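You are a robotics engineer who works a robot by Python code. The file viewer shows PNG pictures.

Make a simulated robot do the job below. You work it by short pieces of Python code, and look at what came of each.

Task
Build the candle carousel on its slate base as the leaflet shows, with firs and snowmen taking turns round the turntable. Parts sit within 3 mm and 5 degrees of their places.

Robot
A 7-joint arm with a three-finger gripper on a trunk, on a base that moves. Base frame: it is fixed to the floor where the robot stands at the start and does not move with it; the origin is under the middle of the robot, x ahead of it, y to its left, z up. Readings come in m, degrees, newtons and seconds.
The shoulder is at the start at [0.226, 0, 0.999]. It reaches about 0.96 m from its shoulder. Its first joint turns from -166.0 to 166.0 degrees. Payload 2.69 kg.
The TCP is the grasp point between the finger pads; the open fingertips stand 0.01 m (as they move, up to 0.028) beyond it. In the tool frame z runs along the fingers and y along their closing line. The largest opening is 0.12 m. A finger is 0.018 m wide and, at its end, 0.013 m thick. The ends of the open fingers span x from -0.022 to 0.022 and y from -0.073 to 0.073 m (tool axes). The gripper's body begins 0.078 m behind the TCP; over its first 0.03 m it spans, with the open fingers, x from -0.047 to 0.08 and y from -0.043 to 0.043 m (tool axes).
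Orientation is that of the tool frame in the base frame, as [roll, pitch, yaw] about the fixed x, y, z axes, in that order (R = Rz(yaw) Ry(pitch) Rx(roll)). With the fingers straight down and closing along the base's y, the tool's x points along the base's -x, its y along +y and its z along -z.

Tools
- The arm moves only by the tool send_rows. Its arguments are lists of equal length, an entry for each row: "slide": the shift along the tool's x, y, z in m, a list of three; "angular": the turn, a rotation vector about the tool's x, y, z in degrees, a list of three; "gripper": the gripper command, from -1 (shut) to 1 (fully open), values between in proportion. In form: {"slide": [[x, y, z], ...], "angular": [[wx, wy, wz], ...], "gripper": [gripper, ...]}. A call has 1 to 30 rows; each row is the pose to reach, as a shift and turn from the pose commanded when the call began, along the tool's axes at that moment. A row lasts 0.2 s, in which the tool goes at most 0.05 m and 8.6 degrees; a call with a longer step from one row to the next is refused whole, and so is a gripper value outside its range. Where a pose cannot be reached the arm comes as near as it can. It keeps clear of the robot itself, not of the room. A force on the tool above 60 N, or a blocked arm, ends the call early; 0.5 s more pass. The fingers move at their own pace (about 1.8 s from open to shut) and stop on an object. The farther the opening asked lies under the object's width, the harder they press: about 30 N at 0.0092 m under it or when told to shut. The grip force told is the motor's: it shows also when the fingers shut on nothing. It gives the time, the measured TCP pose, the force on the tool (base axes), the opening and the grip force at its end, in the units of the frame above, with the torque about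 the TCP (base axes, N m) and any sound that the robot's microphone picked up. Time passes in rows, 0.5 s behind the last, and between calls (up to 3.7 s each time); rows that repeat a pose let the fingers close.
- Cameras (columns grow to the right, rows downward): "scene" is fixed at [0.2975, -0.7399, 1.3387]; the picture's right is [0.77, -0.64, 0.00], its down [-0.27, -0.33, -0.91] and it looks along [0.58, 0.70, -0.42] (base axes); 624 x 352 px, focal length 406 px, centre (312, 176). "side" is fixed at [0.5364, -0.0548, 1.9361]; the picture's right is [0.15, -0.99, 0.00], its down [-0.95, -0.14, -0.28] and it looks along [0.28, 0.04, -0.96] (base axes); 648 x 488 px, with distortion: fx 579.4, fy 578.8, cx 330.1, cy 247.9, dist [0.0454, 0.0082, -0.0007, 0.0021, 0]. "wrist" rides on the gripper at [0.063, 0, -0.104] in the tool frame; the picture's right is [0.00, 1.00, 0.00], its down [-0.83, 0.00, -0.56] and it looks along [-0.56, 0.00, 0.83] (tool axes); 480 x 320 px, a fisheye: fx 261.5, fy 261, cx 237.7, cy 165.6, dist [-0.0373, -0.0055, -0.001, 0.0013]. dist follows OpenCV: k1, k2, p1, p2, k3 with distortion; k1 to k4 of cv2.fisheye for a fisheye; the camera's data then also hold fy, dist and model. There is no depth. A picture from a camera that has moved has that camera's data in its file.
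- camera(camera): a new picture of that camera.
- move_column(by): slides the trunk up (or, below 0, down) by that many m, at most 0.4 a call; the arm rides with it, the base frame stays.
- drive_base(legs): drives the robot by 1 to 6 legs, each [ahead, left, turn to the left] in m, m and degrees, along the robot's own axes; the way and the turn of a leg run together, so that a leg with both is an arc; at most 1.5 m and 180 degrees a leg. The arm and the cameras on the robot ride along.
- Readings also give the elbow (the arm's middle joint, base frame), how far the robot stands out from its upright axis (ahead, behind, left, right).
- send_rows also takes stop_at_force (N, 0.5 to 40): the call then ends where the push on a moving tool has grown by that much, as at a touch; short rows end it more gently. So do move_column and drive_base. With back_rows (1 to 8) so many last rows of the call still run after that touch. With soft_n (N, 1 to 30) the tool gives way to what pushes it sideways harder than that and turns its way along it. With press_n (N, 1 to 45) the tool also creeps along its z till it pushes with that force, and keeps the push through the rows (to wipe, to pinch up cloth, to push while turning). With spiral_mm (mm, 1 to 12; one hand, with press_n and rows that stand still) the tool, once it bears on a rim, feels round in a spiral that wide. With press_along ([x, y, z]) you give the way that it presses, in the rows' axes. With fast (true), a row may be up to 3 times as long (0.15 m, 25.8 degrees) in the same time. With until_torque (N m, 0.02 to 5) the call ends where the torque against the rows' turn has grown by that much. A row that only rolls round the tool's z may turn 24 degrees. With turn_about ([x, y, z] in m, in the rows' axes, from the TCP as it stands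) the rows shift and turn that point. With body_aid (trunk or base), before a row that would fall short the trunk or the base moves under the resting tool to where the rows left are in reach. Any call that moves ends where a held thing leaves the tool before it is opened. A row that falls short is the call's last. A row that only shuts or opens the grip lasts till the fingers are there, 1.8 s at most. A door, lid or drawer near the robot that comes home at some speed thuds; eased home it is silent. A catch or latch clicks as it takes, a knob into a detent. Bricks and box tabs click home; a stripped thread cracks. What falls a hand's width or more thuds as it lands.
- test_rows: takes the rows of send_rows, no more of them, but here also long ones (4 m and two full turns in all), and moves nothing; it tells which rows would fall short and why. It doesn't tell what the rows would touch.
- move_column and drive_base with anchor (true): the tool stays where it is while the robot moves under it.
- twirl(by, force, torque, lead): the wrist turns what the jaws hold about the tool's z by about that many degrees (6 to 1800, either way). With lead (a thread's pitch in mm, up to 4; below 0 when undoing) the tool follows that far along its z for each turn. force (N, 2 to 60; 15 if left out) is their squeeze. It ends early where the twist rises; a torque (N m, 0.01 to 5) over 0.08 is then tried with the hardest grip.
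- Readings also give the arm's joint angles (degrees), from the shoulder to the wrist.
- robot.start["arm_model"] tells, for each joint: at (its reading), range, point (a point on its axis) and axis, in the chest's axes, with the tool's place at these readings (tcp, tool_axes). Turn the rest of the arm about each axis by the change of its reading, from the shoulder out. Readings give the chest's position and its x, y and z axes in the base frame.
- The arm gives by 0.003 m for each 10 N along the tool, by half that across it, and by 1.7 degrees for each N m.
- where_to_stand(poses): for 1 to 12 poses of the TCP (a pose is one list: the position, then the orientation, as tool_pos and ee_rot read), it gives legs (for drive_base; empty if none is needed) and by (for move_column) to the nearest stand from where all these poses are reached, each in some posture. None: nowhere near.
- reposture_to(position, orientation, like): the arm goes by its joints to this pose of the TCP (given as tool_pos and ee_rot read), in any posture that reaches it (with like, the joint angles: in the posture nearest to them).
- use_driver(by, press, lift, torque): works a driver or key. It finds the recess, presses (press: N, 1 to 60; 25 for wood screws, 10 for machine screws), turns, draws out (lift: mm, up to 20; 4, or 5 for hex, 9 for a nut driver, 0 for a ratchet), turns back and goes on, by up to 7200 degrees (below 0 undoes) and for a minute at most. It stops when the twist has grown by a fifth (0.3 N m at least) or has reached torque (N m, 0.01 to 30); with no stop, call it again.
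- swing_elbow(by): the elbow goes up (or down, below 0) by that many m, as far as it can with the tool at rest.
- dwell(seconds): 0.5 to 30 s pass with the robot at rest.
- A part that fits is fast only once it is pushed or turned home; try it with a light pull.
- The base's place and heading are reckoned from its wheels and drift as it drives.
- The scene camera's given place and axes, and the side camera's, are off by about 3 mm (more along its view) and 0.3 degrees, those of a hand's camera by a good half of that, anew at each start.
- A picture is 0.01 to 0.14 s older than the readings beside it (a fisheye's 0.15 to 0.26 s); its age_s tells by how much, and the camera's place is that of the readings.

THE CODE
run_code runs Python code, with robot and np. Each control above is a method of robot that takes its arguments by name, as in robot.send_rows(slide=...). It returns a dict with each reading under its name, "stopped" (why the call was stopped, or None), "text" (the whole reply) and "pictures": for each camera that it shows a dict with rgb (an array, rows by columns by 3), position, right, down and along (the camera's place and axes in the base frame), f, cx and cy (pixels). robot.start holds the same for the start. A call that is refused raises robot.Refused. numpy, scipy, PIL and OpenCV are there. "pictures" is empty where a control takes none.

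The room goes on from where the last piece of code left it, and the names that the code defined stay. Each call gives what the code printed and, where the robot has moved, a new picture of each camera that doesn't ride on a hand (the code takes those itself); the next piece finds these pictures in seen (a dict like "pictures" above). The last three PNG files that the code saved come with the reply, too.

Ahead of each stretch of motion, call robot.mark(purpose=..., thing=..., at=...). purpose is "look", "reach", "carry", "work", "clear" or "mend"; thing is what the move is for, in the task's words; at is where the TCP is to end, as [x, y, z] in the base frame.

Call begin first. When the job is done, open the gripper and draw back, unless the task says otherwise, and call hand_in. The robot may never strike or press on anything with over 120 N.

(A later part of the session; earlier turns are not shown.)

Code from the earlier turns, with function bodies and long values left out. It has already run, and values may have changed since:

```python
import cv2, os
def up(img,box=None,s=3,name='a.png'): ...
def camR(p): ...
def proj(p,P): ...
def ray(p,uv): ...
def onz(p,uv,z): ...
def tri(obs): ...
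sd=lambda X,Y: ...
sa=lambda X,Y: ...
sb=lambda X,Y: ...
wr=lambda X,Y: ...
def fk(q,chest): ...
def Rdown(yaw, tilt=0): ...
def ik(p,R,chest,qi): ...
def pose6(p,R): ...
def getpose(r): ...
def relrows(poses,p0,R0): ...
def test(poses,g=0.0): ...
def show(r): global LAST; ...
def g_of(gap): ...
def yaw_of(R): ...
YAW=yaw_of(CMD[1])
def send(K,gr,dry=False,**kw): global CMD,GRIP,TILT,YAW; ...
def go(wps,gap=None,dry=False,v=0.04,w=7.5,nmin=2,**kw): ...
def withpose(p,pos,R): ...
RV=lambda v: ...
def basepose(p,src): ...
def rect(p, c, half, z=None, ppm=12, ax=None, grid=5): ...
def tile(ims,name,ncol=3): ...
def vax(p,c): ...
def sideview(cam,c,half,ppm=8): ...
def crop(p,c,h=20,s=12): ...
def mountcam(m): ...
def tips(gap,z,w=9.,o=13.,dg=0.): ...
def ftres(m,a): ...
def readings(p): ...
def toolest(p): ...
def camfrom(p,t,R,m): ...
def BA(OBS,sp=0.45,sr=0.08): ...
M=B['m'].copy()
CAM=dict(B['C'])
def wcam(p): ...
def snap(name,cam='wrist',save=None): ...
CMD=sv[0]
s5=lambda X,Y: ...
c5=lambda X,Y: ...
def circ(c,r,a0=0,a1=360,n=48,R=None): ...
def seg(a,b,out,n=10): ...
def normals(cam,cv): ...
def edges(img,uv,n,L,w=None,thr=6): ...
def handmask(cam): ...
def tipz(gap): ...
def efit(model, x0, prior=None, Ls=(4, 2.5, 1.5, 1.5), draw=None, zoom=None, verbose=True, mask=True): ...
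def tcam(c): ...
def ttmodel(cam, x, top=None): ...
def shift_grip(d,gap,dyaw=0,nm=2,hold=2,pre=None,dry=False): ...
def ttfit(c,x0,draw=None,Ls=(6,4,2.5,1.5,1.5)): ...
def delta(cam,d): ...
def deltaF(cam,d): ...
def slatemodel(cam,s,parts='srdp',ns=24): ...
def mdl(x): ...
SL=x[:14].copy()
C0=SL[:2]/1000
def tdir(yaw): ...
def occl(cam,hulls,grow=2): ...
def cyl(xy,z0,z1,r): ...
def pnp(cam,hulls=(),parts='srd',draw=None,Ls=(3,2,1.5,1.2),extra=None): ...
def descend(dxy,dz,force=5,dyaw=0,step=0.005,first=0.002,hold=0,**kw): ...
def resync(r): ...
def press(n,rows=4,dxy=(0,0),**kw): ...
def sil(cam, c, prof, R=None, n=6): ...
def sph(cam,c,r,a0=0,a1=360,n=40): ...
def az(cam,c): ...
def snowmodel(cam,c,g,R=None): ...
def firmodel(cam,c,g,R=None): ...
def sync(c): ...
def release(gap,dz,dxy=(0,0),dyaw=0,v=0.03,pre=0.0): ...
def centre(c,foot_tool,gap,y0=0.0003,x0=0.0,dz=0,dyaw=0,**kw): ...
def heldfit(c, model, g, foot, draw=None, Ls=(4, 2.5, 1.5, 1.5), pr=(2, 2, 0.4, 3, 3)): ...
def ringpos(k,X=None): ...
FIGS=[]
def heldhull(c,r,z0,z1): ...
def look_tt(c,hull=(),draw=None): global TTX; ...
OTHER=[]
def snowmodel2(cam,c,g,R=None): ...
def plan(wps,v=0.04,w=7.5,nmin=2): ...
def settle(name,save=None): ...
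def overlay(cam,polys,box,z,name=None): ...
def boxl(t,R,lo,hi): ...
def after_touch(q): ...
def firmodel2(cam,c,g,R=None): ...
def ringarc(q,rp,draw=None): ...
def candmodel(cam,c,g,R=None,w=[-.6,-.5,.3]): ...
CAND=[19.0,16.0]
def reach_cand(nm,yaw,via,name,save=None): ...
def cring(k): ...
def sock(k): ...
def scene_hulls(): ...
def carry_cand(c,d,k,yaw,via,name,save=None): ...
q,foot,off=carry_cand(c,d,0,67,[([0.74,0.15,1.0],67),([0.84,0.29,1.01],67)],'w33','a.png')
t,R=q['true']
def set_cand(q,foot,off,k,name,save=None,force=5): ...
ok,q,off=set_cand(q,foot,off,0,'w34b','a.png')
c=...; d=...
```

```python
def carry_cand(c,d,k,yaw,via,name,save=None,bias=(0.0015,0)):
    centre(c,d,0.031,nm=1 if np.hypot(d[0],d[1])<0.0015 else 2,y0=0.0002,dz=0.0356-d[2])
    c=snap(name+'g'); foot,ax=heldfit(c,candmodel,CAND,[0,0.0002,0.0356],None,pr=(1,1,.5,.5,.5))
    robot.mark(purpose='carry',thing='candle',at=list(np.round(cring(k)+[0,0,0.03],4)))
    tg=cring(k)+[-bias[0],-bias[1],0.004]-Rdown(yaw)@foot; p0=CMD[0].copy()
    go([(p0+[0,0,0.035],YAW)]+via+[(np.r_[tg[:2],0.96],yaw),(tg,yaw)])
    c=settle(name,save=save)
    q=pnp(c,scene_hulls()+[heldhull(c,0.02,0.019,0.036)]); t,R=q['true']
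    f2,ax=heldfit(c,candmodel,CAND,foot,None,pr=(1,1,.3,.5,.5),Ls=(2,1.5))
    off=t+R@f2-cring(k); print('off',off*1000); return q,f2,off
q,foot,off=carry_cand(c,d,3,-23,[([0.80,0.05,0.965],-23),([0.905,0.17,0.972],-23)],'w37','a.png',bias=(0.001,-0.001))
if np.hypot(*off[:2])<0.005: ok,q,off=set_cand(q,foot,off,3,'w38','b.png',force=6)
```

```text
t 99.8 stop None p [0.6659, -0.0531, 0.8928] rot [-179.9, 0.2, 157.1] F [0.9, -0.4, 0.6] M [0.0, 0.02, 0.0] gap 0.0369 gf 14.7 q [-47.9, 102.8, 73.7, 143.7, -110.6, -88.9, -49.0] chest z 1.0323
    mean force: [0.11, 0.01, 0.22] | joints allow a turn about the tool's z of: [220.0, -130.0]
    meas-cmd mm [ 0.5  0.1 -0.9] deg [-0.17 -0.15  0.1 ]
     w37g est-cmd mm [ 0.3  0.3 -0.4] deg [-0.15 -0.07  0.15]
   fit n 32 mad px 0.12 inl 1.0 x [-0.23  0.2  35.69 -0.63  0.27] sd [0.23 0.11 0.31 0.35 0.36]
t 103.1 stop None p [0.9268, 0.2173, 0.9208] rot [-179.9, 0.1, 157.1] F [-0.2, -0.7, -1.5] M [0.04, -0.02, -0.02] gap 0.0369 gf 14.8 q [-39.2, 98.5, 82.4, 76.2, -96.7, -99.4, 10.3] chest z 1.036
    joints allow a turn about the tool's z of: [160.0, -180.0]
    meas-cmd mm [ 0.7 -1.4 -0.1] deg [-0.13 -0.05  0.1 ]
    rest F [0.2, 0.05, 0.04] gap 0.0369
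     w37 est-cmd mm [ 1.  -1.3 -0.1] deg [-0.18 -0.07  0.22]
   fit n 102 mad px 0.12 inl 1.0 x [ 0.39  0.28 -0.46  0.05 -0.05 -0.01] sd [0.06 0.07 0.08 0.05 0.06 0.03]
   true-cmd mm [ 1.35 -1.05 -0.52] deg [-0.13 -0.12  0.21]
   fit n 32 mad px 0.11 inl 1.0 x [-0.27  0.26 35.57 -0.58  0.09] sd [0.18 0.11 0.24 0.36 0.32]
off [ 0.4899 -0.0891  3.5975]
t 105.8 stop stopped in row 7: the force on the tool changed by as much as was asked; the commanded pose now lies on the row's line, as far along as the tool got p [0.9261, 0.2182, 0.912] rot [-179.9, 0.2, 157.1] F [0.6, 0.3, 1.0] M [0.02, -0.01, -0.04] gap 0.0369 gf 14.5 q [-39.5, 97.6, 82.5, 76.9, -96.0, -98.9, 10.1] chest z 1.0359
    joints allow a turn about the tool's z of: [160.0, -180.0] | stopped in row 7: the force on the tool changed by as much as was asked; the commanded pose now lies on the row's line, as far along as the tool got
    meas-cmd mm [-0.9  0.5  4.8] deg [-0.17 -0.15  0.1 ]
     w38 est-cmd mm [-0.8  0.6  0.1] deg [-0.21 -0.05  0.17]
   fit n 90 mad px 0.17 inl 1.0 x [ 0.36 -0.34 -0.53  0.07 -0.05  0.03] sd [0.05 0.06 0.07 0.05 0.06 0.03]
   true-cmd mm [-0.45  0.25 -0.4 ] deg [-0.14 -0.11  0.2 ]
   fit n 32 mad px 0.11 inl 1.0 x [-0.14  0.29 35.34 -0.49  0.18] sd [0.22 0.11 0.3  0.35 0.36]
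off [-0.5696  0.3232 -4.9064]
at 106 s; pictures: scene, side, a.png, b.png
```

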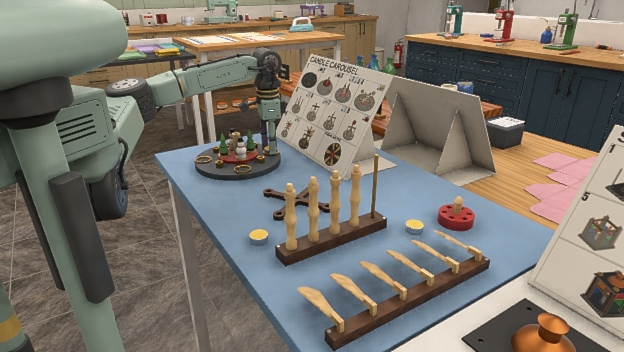

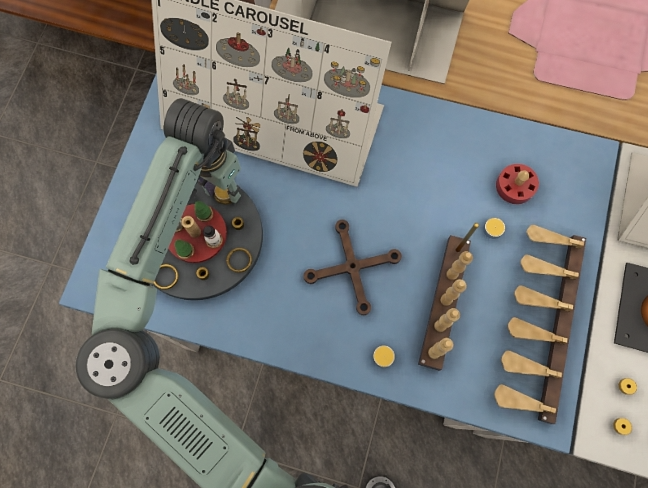

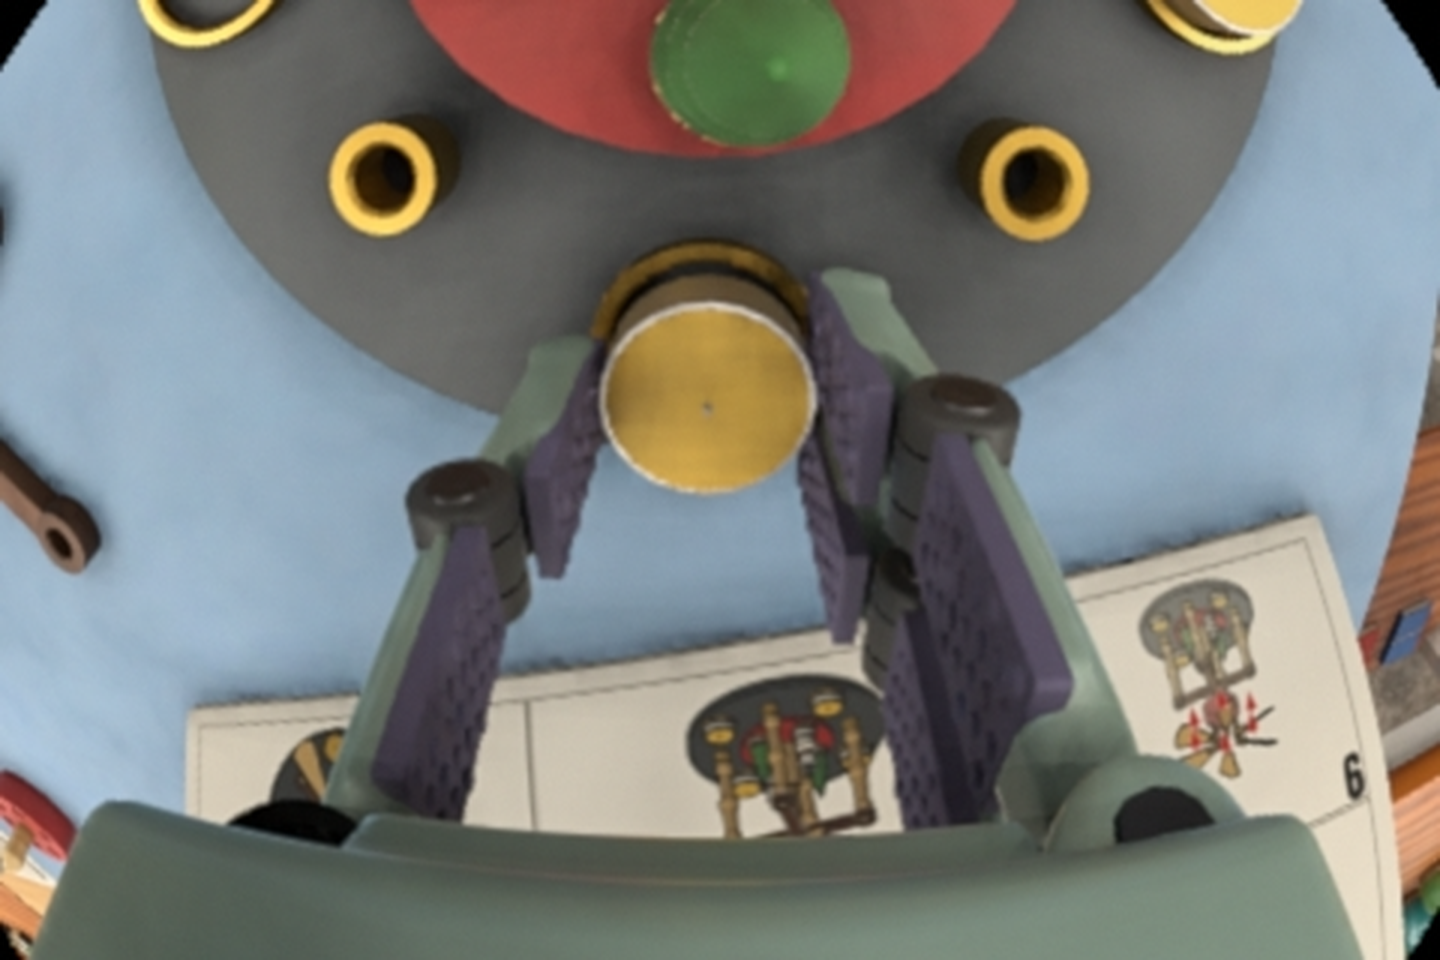

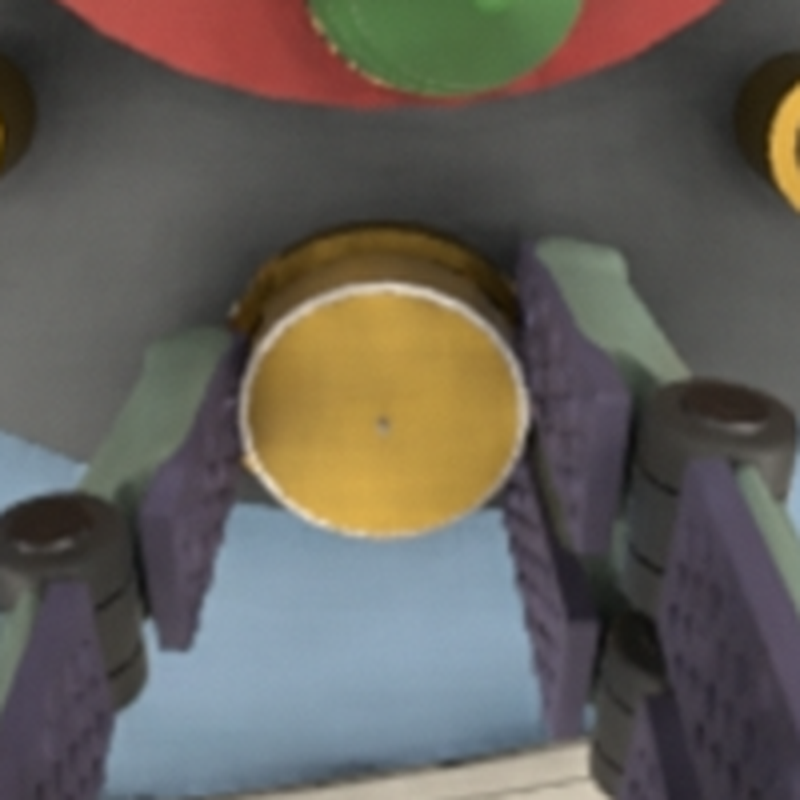

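```python
assert ok
release(0.054,0.062); snap('w39')
c,d=reach_cand('cand3',-23,[([0.88,0.12,0.98],-23),([0.70,-0.09,0.965],-23)],'w40','a.png')
if np.hypot(d[0],d[1])<0.006:
    q,foot,off=carry_cand(c,d,1,-23,[([0.68,0.02,0.965],-23),([0.725,0.25,0.968],-23)],'w41','b.png',bias=(0.0015,-0.0005))
    if np.hypot(*off[:2])<0.005: ok,q,off=set_cand(q,foot,off,1,'w42','c.png',force=6)
```

```text
t 107.7 stop None p [0.9246, 0.2193, 0.9742] rot [-179.9, 0.2, 157.1] F [0.5, -0.1, -0.7] M [-0.02, -0.02, -0.02] gap 0.0539 gf 0.0 q [-38.1, 102.6, 79.4, 72.6, -99.3, -103.6, 11.6] chest z 1.0352
    joints allow a turn about the tool's z of: [160.0, -190.0]
    meas-cmd mm [-1.9  1.3  0.8] deg [-0.17 -0.15  0.1 ]
     w39 est-cmd mm [-1.2  0.8  0.6] deg [-0.19 -0.08  0.13]
every row is in reach
t 111.2 stop None p [0.6606, -0.1285, 0.8937] rot [-179.9, 0.2, 157.1] F [-0.3, 0.1, -0.7] M [0.01, -0.01, 0.02] gap 0.0559 gf 0.0 q [-32.2, 104.2, 75.3, 142.6, -110.1, -87.3, -63.4] chest z 1.0374
    joints allow a turn about the tool's z of: [240.0, -110.0]
    meas-cmd mm [-1.7 -1.   0.2] deg [-0.17 -0.15  0.1 ]
    rest F [0.15, -0.26, 0.22] gap 0.0559
     w40 est-cmd mm [-1.4 -0.2 -0.1] deg [-0.15 -0.07  0.2 ]
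   fit n 48 mad px 0.12 inl 1.0 x [ 660.89 -126.94  857.59] sd [0.08 0.05 0.16]
foot in tool [ 0.3059  0.8211 35.7882]
t 112.7 stop None p [0.6607, -0.1277, 0.8934] rot [-179.9, 0.2, 157.1] F [-0.2, 0.0, 0.7] M [-0.01, 0.04, 0.02] gap 0.0367 gf 14.3 q [-32.3, 104.2, 75.2, 142.8, -110.1, -87.3, -63.4] chest z 1.0374
    mean force: [-0.1, -0.12, 0.09] | joints allow a turn about the tool's z of: [240.0, -110.0]
    meas-cmd mm [-0.1 -0.7  0.2] deg [-0.17 -0.15  0.1 ]
     w41g est-cmd mm [-0.7 -0.8  0.4] deg [-0.19 -0.08  0.17]
   fit n 32 mad px 0.08 inl 1.0 x [-0.57  0.03 35.78 -0.36  0.23] sd [0.23 0.1  0.3  0.35 0.36]
t 116.2 stop None p [0.742, 0.2951, 0.9204] rot [-179.9, 0.2, 157.1] F [1.2, -0.1, -0.5] M [0.01, -0.03, 0.01] gap 0.0367 gf 14.9 q [-70.8, 98.7, 79.2, 102.7, -101.1, -98.5, 14.9] chest z 1.0352
    joints allow a turn about the tool's z of: [150.0, -190.0]
    meas-cmd mm [-0.8 -0.9 -0.5] deg [-0.17 -0.15  0.1 ]
    rest F [0.23, -0.1, -0.27] gap 0.0367
     w41 est-cmd mm [-0.6 -0.4 -0.2] deg [-0.14 -0.03  0.15]
   fit n 17 mad px 0.08 inl 1.0 x [ 0.15  0.59 -0.76  0.01  0.    0.01] sd [0.2  0.2  0.3  0.08 0.08 0.08]
   true-cmd mm [-0.48  0.16 -0.97] deg [-0.13 -0.03  0.16]
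   fit n 32 mad px 0.1 inl 1.0 x [-0.76  0.09 35.6  -0.3  -0.24] sd [0.18 0.1  0.24 0.35 0.32]
off [-1.7612  0.5634  3.2005]
t 118.6 stop stopped in row 6: the force on the tool changed by as much as was asked; the commanded pose now lies on the row's line, as far along as the tool got p [0.7429, 0.2945, 0.9116] rot [-179.7, 0.0, 157.0] F [-1.7, -1.4, -0.7] M [-0.02, 0.11, -0.03] gap 0.0367 gf 14.6 q [-70.5, 99.0, 80.3, 102.4, -101.2, -97.5, 15.0] chest z 1.0342
    joints allow a turn about the tool's z of: [150.0, -190.0] | stopped in row 6: the force on the tool changed by as much as was asked; the commanded pose now lies on the row's line, as far along as the tool got
    meas-cmd mm [-1.2 -1.1  4.3] deg [-0.28  0.12  0.  ]
     w42 est-cmd mm [-0.5 -0.2  0.5] deg [-0.28  0.14  0.07]
   fit n 18 mad px 0.07 inl 0.94 x [ 0.55  1.12 -0.2   0.02 -0.    0.01] sd [0.18 0.19 0.28 0.08 0.08 0.08]
   true-cmd mm [0.05 0.89 0.33] deg [-0.26  0.14  0.08]
   fit n 31 mad px 0.12 inl 1.0 x [-0.17  0.18 33.82  0.23 -1.74] sd [0.23 0.11 0.29 0.36 0.38]
off [-0.5597  1.1255 -3.0527]
at 119 s; pictures: scene, side, a.png, b.png, c.png
```

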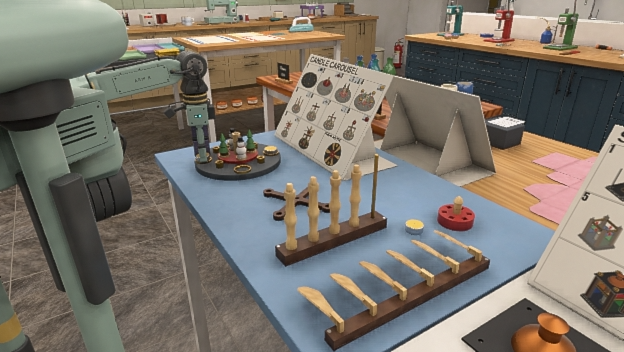

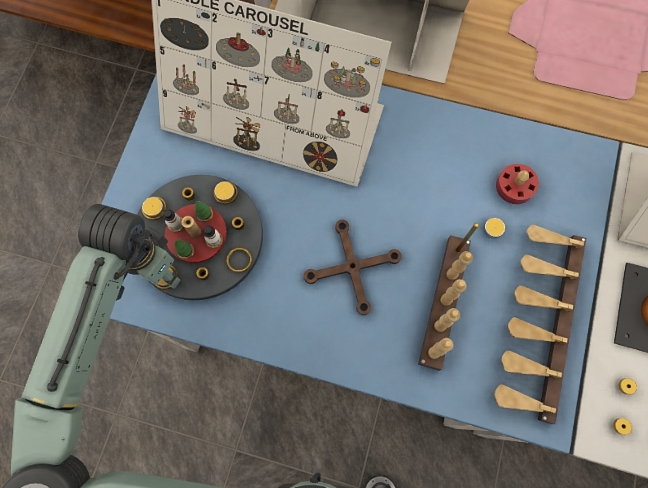

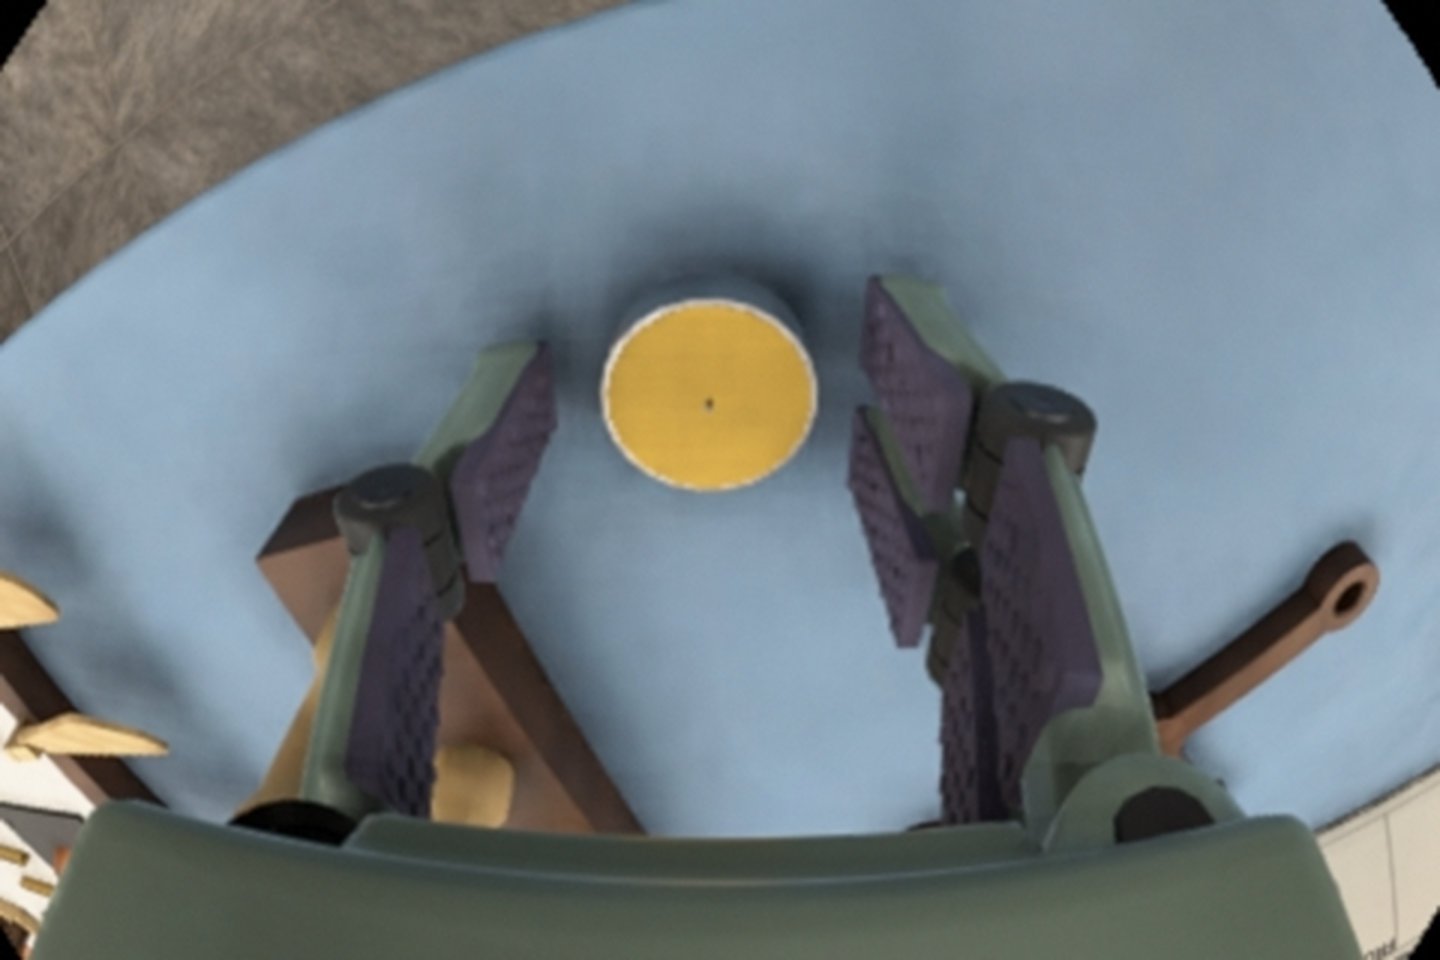

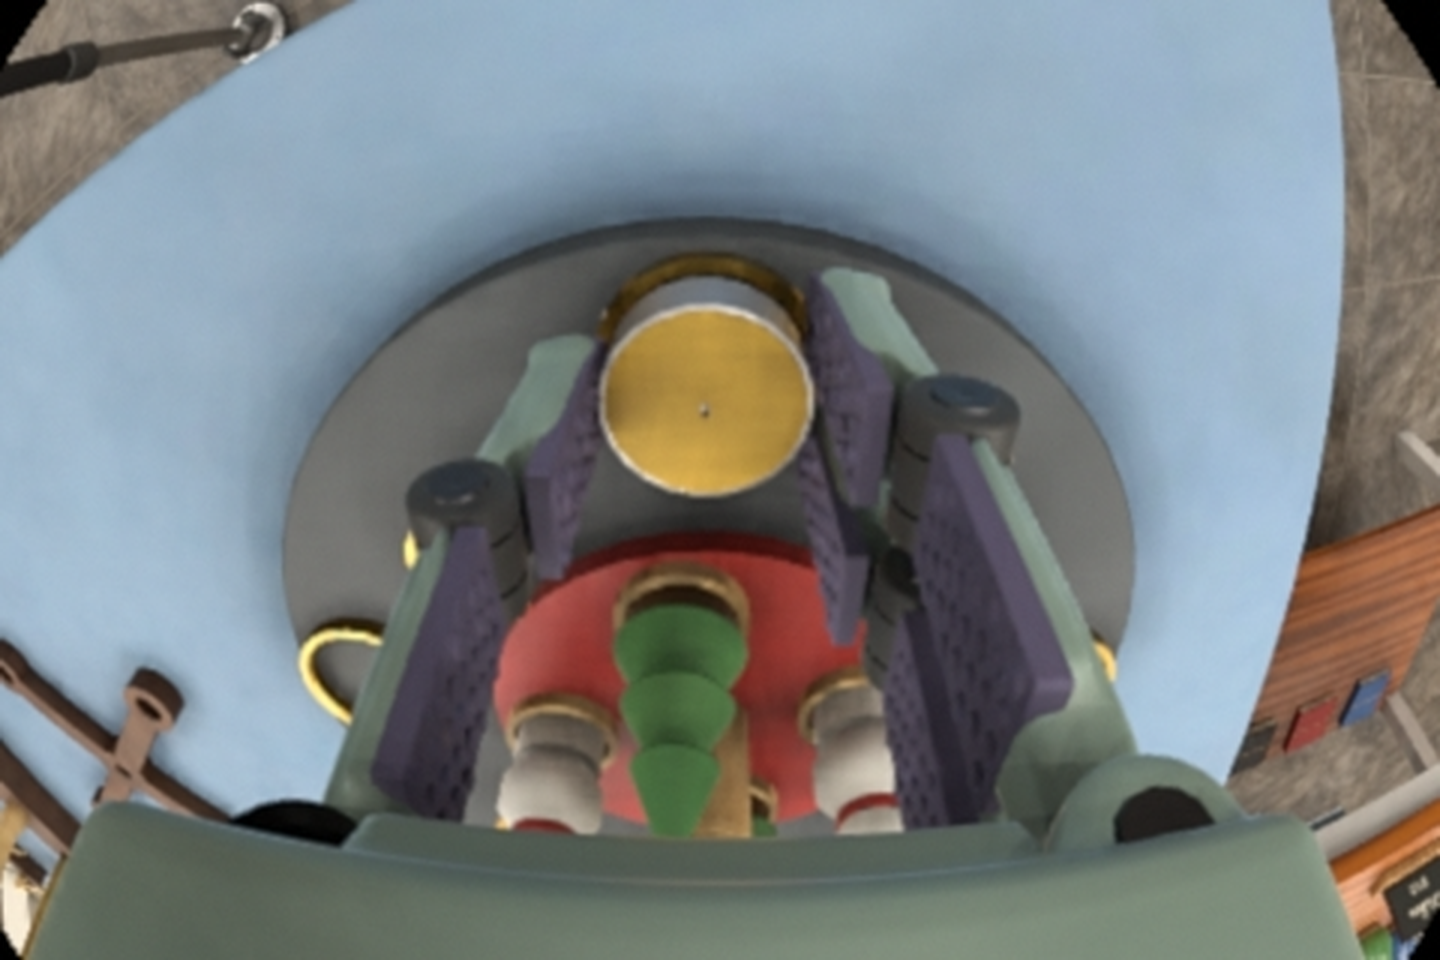

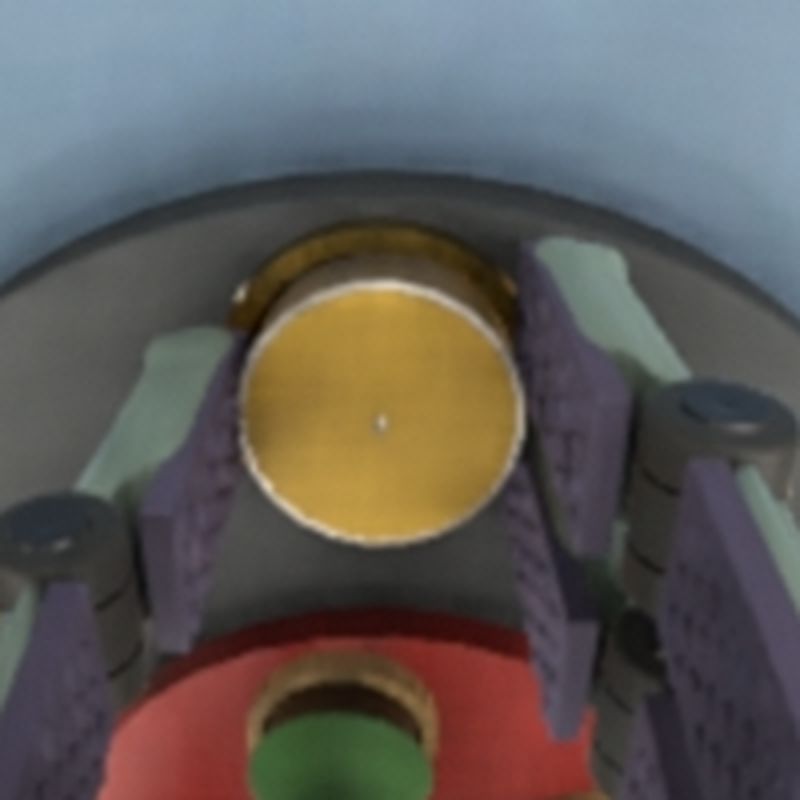

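```python
def handmask(cam):
    m=np.zeros((320,480),np.uint8); mc=mountcam(M); h=cam['gap']/2; zt=tipz(cam['gap'])
    for sg,xw in((-1,.009),(1,.022)):
        for box in ([(h,zt),(h+.0125,zt),(h,zt-.04),(h+.014,zt-.04)],[(h+.001,zt-.042),(h+.018,zt-.042),(h+.018,zt-.056),(h+.001,zt-.056)],[(h+.002,zt-.052),(h+.015,zt-.052),(.025,-.075),(.037,-.075)]):
            P=[[x,sg*y,z] for x in(-xw,xw) for y,z in box]
            cv2.fillConvexPoly(m,cv2.convexHull(np.round(proj(mc,P)).astype(np.int32)),1)
    m[266:]=1; cv2.circle(m,(388,287),37,1,-1); yy,xx=np.mgrid[:320,:480]; m[np.hypot(xx-237.7,yy-165.6)>270]=1
    return cv2.dilate(m,np.ones((3,3),np.uint8))
c=CAM['w42']; im=c['rgb'].copy(); mk=handmask(c); im[(mk-cv2.erode(mk,np.ones((3,3),np.uint8)))>0]=(255,0,0); up(im,None,2,'a.png')
def ringouter(k):
    def ex(q):
        a=az(q,cring(k)); return [(q,circ(np.r_[cring(k)[:2],0.8755],0.0234,a+135,a+225,n=16),[.3,.3,.3],0.5)]
    return ex
for n in('w41','w42'):
    c=CAM[n]; q=pnp(c,scene_hulls()+[heldhull(c,0.019,0.019,0.036)],draw='b.png'); t,R=q['true']
    f2,ax=heldfit(c,candmodel,CAND,foot,'c.png',pr=(1,1,2,8,8),Ls=(3,2,1.5)); print('off',(t+R@f2-cring(1))*1000,'top',(t+R@(f2+ax*0.016)-cring(1))*1000,'axis',R@ax)
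```

```text
fit n 36 mad px 0.07 inl 0.97 x [ 0.21  0.57 -0.65  0.01  0.    0.02] sd [0.14 0.15 0.19 0.07 0.08 0.07]
   true-cmd mm [-0.42  0.14 -0.86] deg [-0.12 -0.03  0.17]
   fit n 32 mad px 0.1 inl 1.0 x [-0.55  0.02 35.31 -0.64  0.03] sd [0.46 0.13 0.58 0.49 0.71]
off [-1.9145  0.5689  3.6096] top [-1.8473  0.7634 19.6082] axis [0.0042 0.0122 0.9999]
   fit n 41 mad px 0.09 inl 0.98 x [ 0.65  1.    0.09  0.03 -0.02  0.07] sd [0.12 0.15 0.16 0.07 0.07 0.07]
   true-cmd mm [0.15 0.77 0.62] deg [-0.25  0.12  0.14]
   fit n 31 mad px 0.06 inl 1.0 x [-1.    0.23 34.62  0.53 -3.43] sd [0.47 0.14 0.55 0.55 0.81]
off [ 0.3335  0.7291 -3.566 ] top [-0.5732  1.0354 12.4053] axis [-0.0567  0.0191  0.9982]
at 119 s; pictures: a.png, b.png, c.png
```

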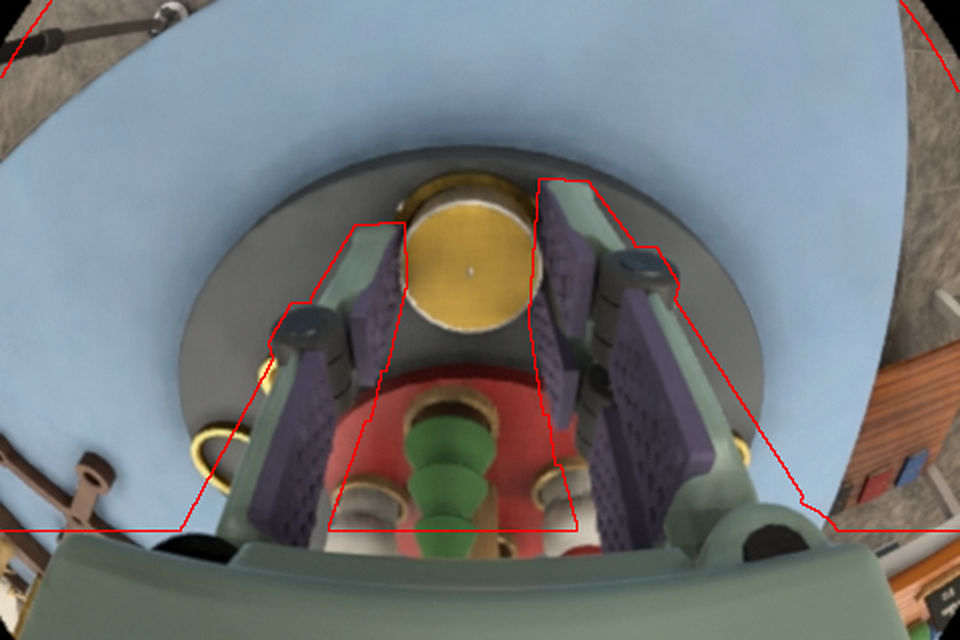

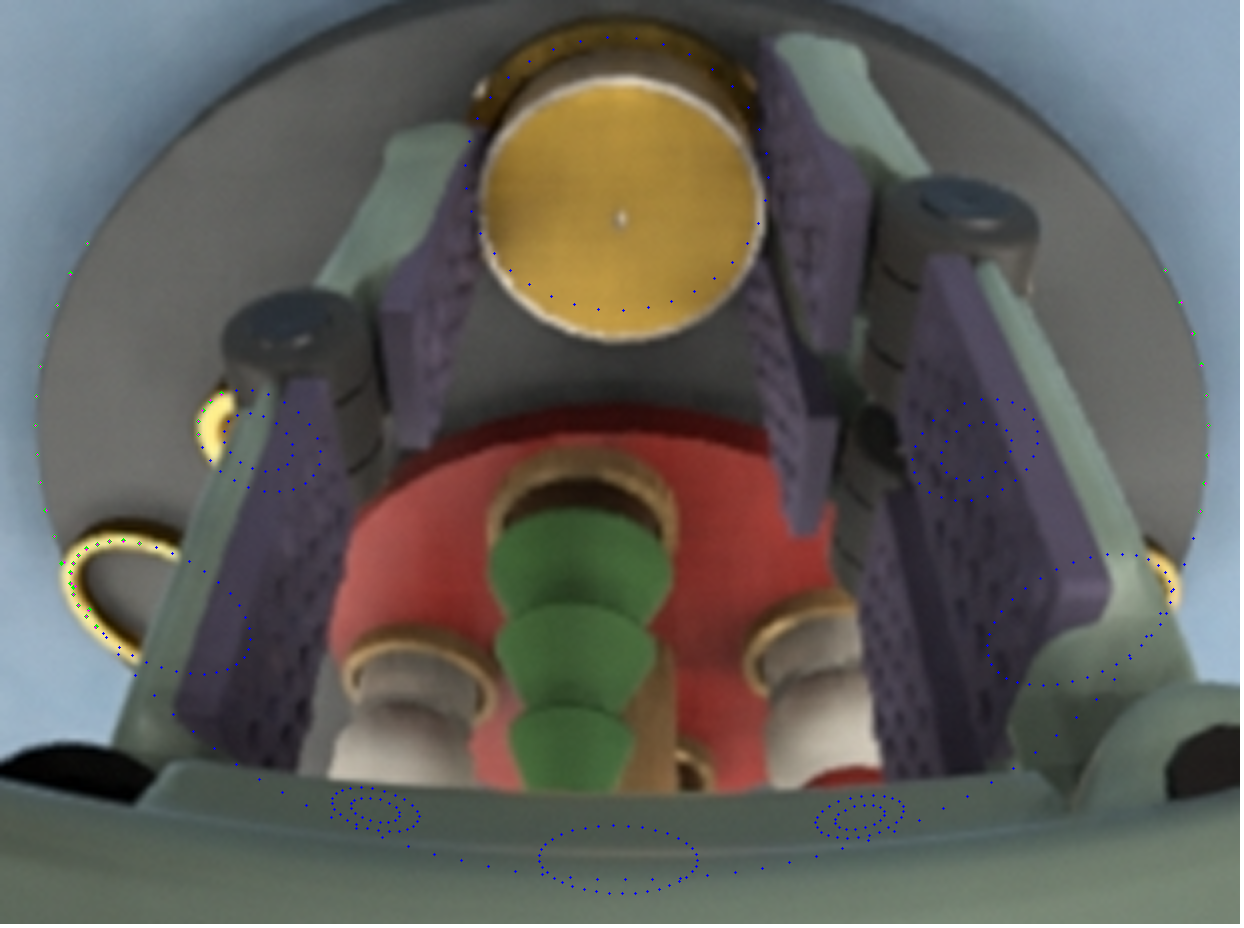

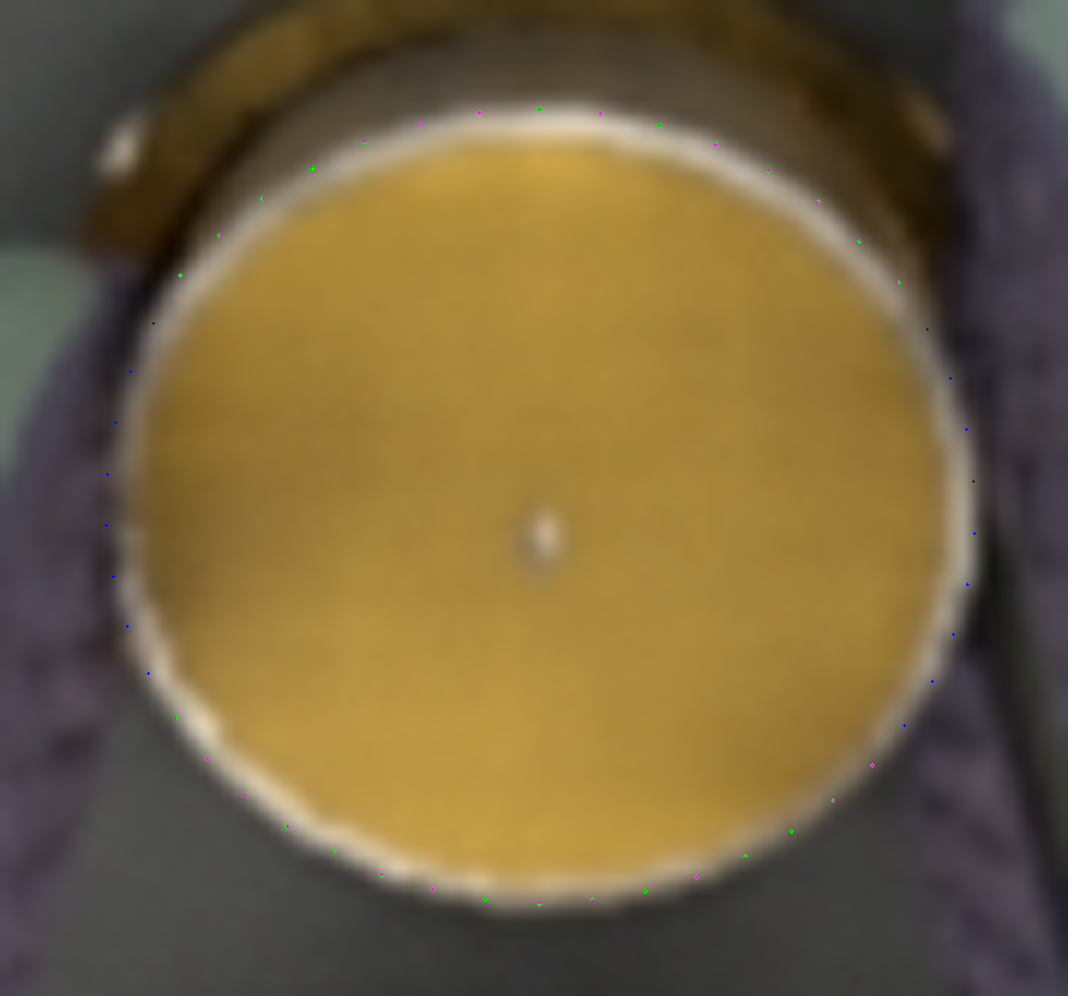

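```python
foot=f2.copy()
ok,q,off=set_cand(q,foot,np.array([0.0006,0.0008,-0.0040]),1,'w43','a.png',force=6)
c=CAM['w43']; t,R=q['true']; f2,ax=heldfit(c,candmodel,CAND,foot,None,pr=(1,1,2,8,8),Ls=(3,2,1.5)); print('off',(t+R@f2-cring(1))*1000,'axis',R@ax,ok)
```

```text
t 120.1 stop stopped in row 4: the force on the tool changed by as much as was asked; the commanded pose now lies on the row's line, as far along as the tool got p [0.7423, 0.2951, 0.9115] rot [-179.9, 0.1, 157.1] F [-1.2, 0.4, -0.5] M [0.04, 0.01, 0.01] gap 0.0367 gf 14.2 q [-70.6, 98.8, 80.2, 102.9, -100.9, -97.4, 14.8] chest z 1.0342
    joints allow a turn about the tool's z of: [150.0, -190.0] | stopped in row 4: the force on the tool changed by as much as was asked; the commanded pose now lies on the row's line, as far along as the tool got
    meas-cmd mm [-1.3 -0.4  4.8] deg [-0.13 -0.05  0.1 ]
     w43 est-cmd mm [-0.2 -0.5 -0.2] deg [-0.11 -0.01  0.16]
   fit n 37 mad px 0.08 inl 0.97 x [ 0.71  0.24  0.05  0.04 -0.02  0.04] sd [0.12 0.17 0.17 0.07 0.08 0.07]
   true-cmd mm [ 0.49 -0.28 -0.1 ] deg [-0.07 -0.03  0.2 ]
   fit n 31 mad px 0.11 inl 1.0 x [-0.04  0.24 33.63  0.21 -1.19] sd [0.23 0.1  0.3  0.36 0.37]
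off [-0.5714  0.1377 -3.3972]
   fit n 31 mad px 0.07 inl 1.0 x [-0.77  0.27 34.41  0.43 -2.56] sd [0.47 0.14 0.57 0.53 0.79]
off [ 0.1182 -0.1123 -4.1747] axis [-0.0446  0.0116  0.9989] False
at 120 s; pictures: scene, side, a.png
```

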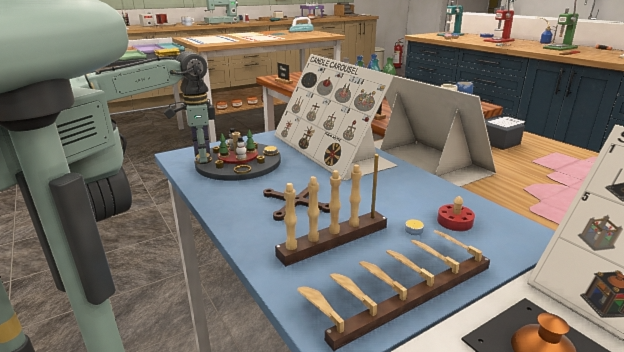

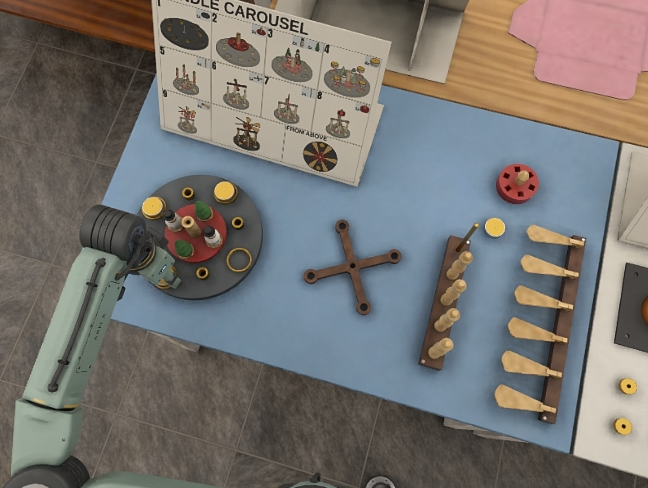

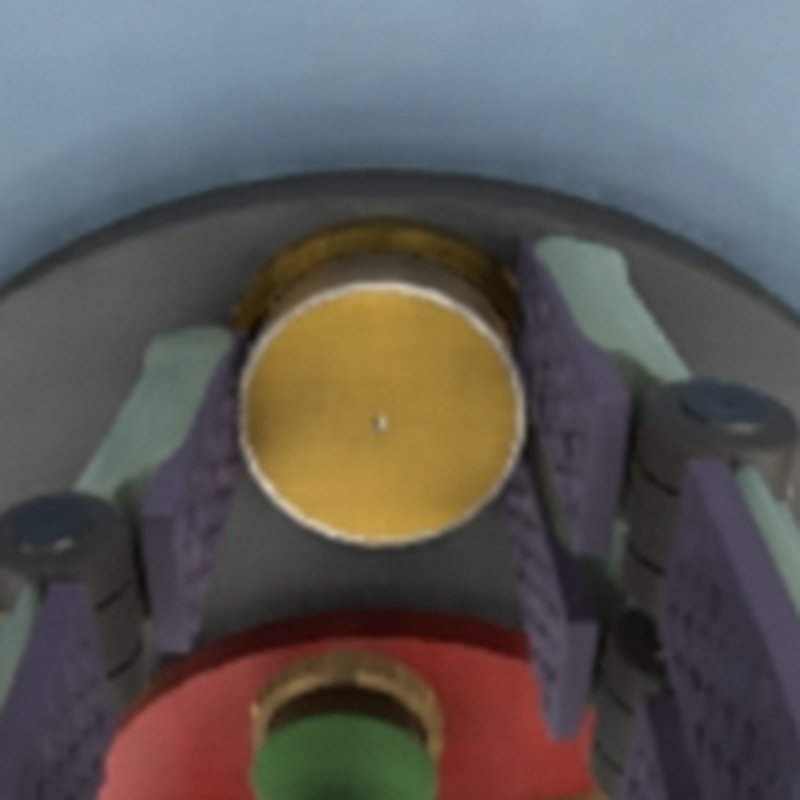

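```python
after_touch(q); OTHER.append(cyl(cring(1),0.875,0.892,0.02))
robot.mark(purpose='clear',thing='candle',at=[0.742,0.295,0.975])
release(0.054,0.062); c=snap('w44',save='a.png')
def check_cand(q,k,draw=None):
    x=efit(lambda x:candmodel(q,x[:3]/1000,CAND,RV([x[3],x[4],0]),w=[-.6,-.5,.0]),np.r_[cring(k)[:2]*1000,875.6,0,0],np.array([2,2,2,5,5]),Ls=(3,2,1.5),draw=draw); print('candle',k,'off',x[:3]-cring(k)*1000,'lean',x[3:])
q=pnp(c,scene_hulls()); check_cand(q,1)
q=pnp(CAM['w35'],scene_hulls()); check_cand(q,0)
q=pnp(CAM['w39'],scene_hulls()); check_cand(q,3)
c,d=reach_cand('cand4',72,[([0.77,0.15,1.02],0),([0.90,-0.19,1.08],58),([0.936,-0.30,1.04],72)],'w45','b.png')
```

```text
t 122.0 stop None p [0.7438, 0.2951, 0.973] rot [-179.9, 0.1, 157.1] F [-0.1, 0.1, -0.4] M [-0.01, 0.04, 0.02] gap 0.0541 gf 0.2 q [-69.6, 103.0, 75.3, 98.9, -105.6, -102.1, 15.8] chest z 1.0345
    joints allow a turn about the tool's z of: [150.0, -150.0]
    meas-cmd mm [-0.3 -0.2  0.1] deg [-0.13 -0.05  0.1 ]
     w44 est-cmd mm [ 0.1 -0.6  0.7] deg [-0.17 -0.02  0.15]
   fit n 23 mad px 0.06 inl 1.0 x [ 1.13  1.31 -2.84  0.05  0.02  0.  ] sd [0.2  0.2  0.29 0.07 0.07 0.07]
   true-cmd mm [ 1.25  0.71 -2.1 ] deg [-0.12  0.    0.15]
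   fit n 48 mad px 0.14 inl 0.94 x [744.95 295.12 876.75  -1.32   0.51] sd [0.4  0.26 0.62 0.88 0.9 ]
candle 1 off [ 0.1072 -0.164  -4.4208] lean [-1.3176  0.5136]
   fit n 109 mad px 0.14 inl 1.0 x [ 0.83  0.19 -2.38  0.07  0.01  0.03] sd [0.13 0.13 0.12 0.07 0.06 0.04]
   true-cmd mm [-0.37  1.21 -0.9 ] deg [ 0.09 -0.03  0.14]
   fit n 45 mad px 0.18 inl 0.87 x [874.2  349.01 875.27   4.13   0.89] sd [0.47 0.5  0.78 1.33 1.53]
candle 0 off [-0.6884  1.199  -5.8954] lean [4.1346 0.8886]
   fit n 116 mad px 0.14 inl 1.0 x [ 0.25  0.   -3.43 -0.   -0.07 -0.02] sd [0.11 0.12 0.1  0.06 0.07 0.04]
   true-cmd mm [-0.93  0.83 -2.88] deg [-0.19 -0.15  0.11]
   fit n 45 mad px 0.14 inl 0.96 x [926.5  218.28 877.03  -0.97  -0.04] sd [0.39 0.28 0.59 0.97 0.91]
candle 3 off [-0.9157  0.5203 -4.1369] lean [-0.9664 -0.0422]
every row is in reach
t 126.9 stop None p [0.9385, -0.3103, 0.894] rot [-179.8, 0.3, -108.0] F [-0.3, -0.1, -0.4] M [0.03, -0.02, -0.02] gap 0.0558 gf 0.0 q [13.7, 104.8, 94.8, 74.8, -105.3, -89.4, -134.1] chest z 1.035
    joints allow a turn about the tool's z of: [300.0, -40.0]
    meas-cmd mm [ 0.4 -2.8  0.5] deg [ 0.22 -0.28 -0.  ]
    rest F [-0.27, -0.1, -0.08] gap 0.0558
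     w45 est-cmd mm [-1.  -1.9  2. ] deg [ 0.12 -0.2  -0.01]
   fit n 48 mad px 0.11 inl 1.0 x [ 935.78 -305.51  858.51] sd [0.04 0.09 0.17]
foot in tool [-3.2668  2.5099 36.9744]
at 127 s; pictures: scene, side, a.png, b.png
```

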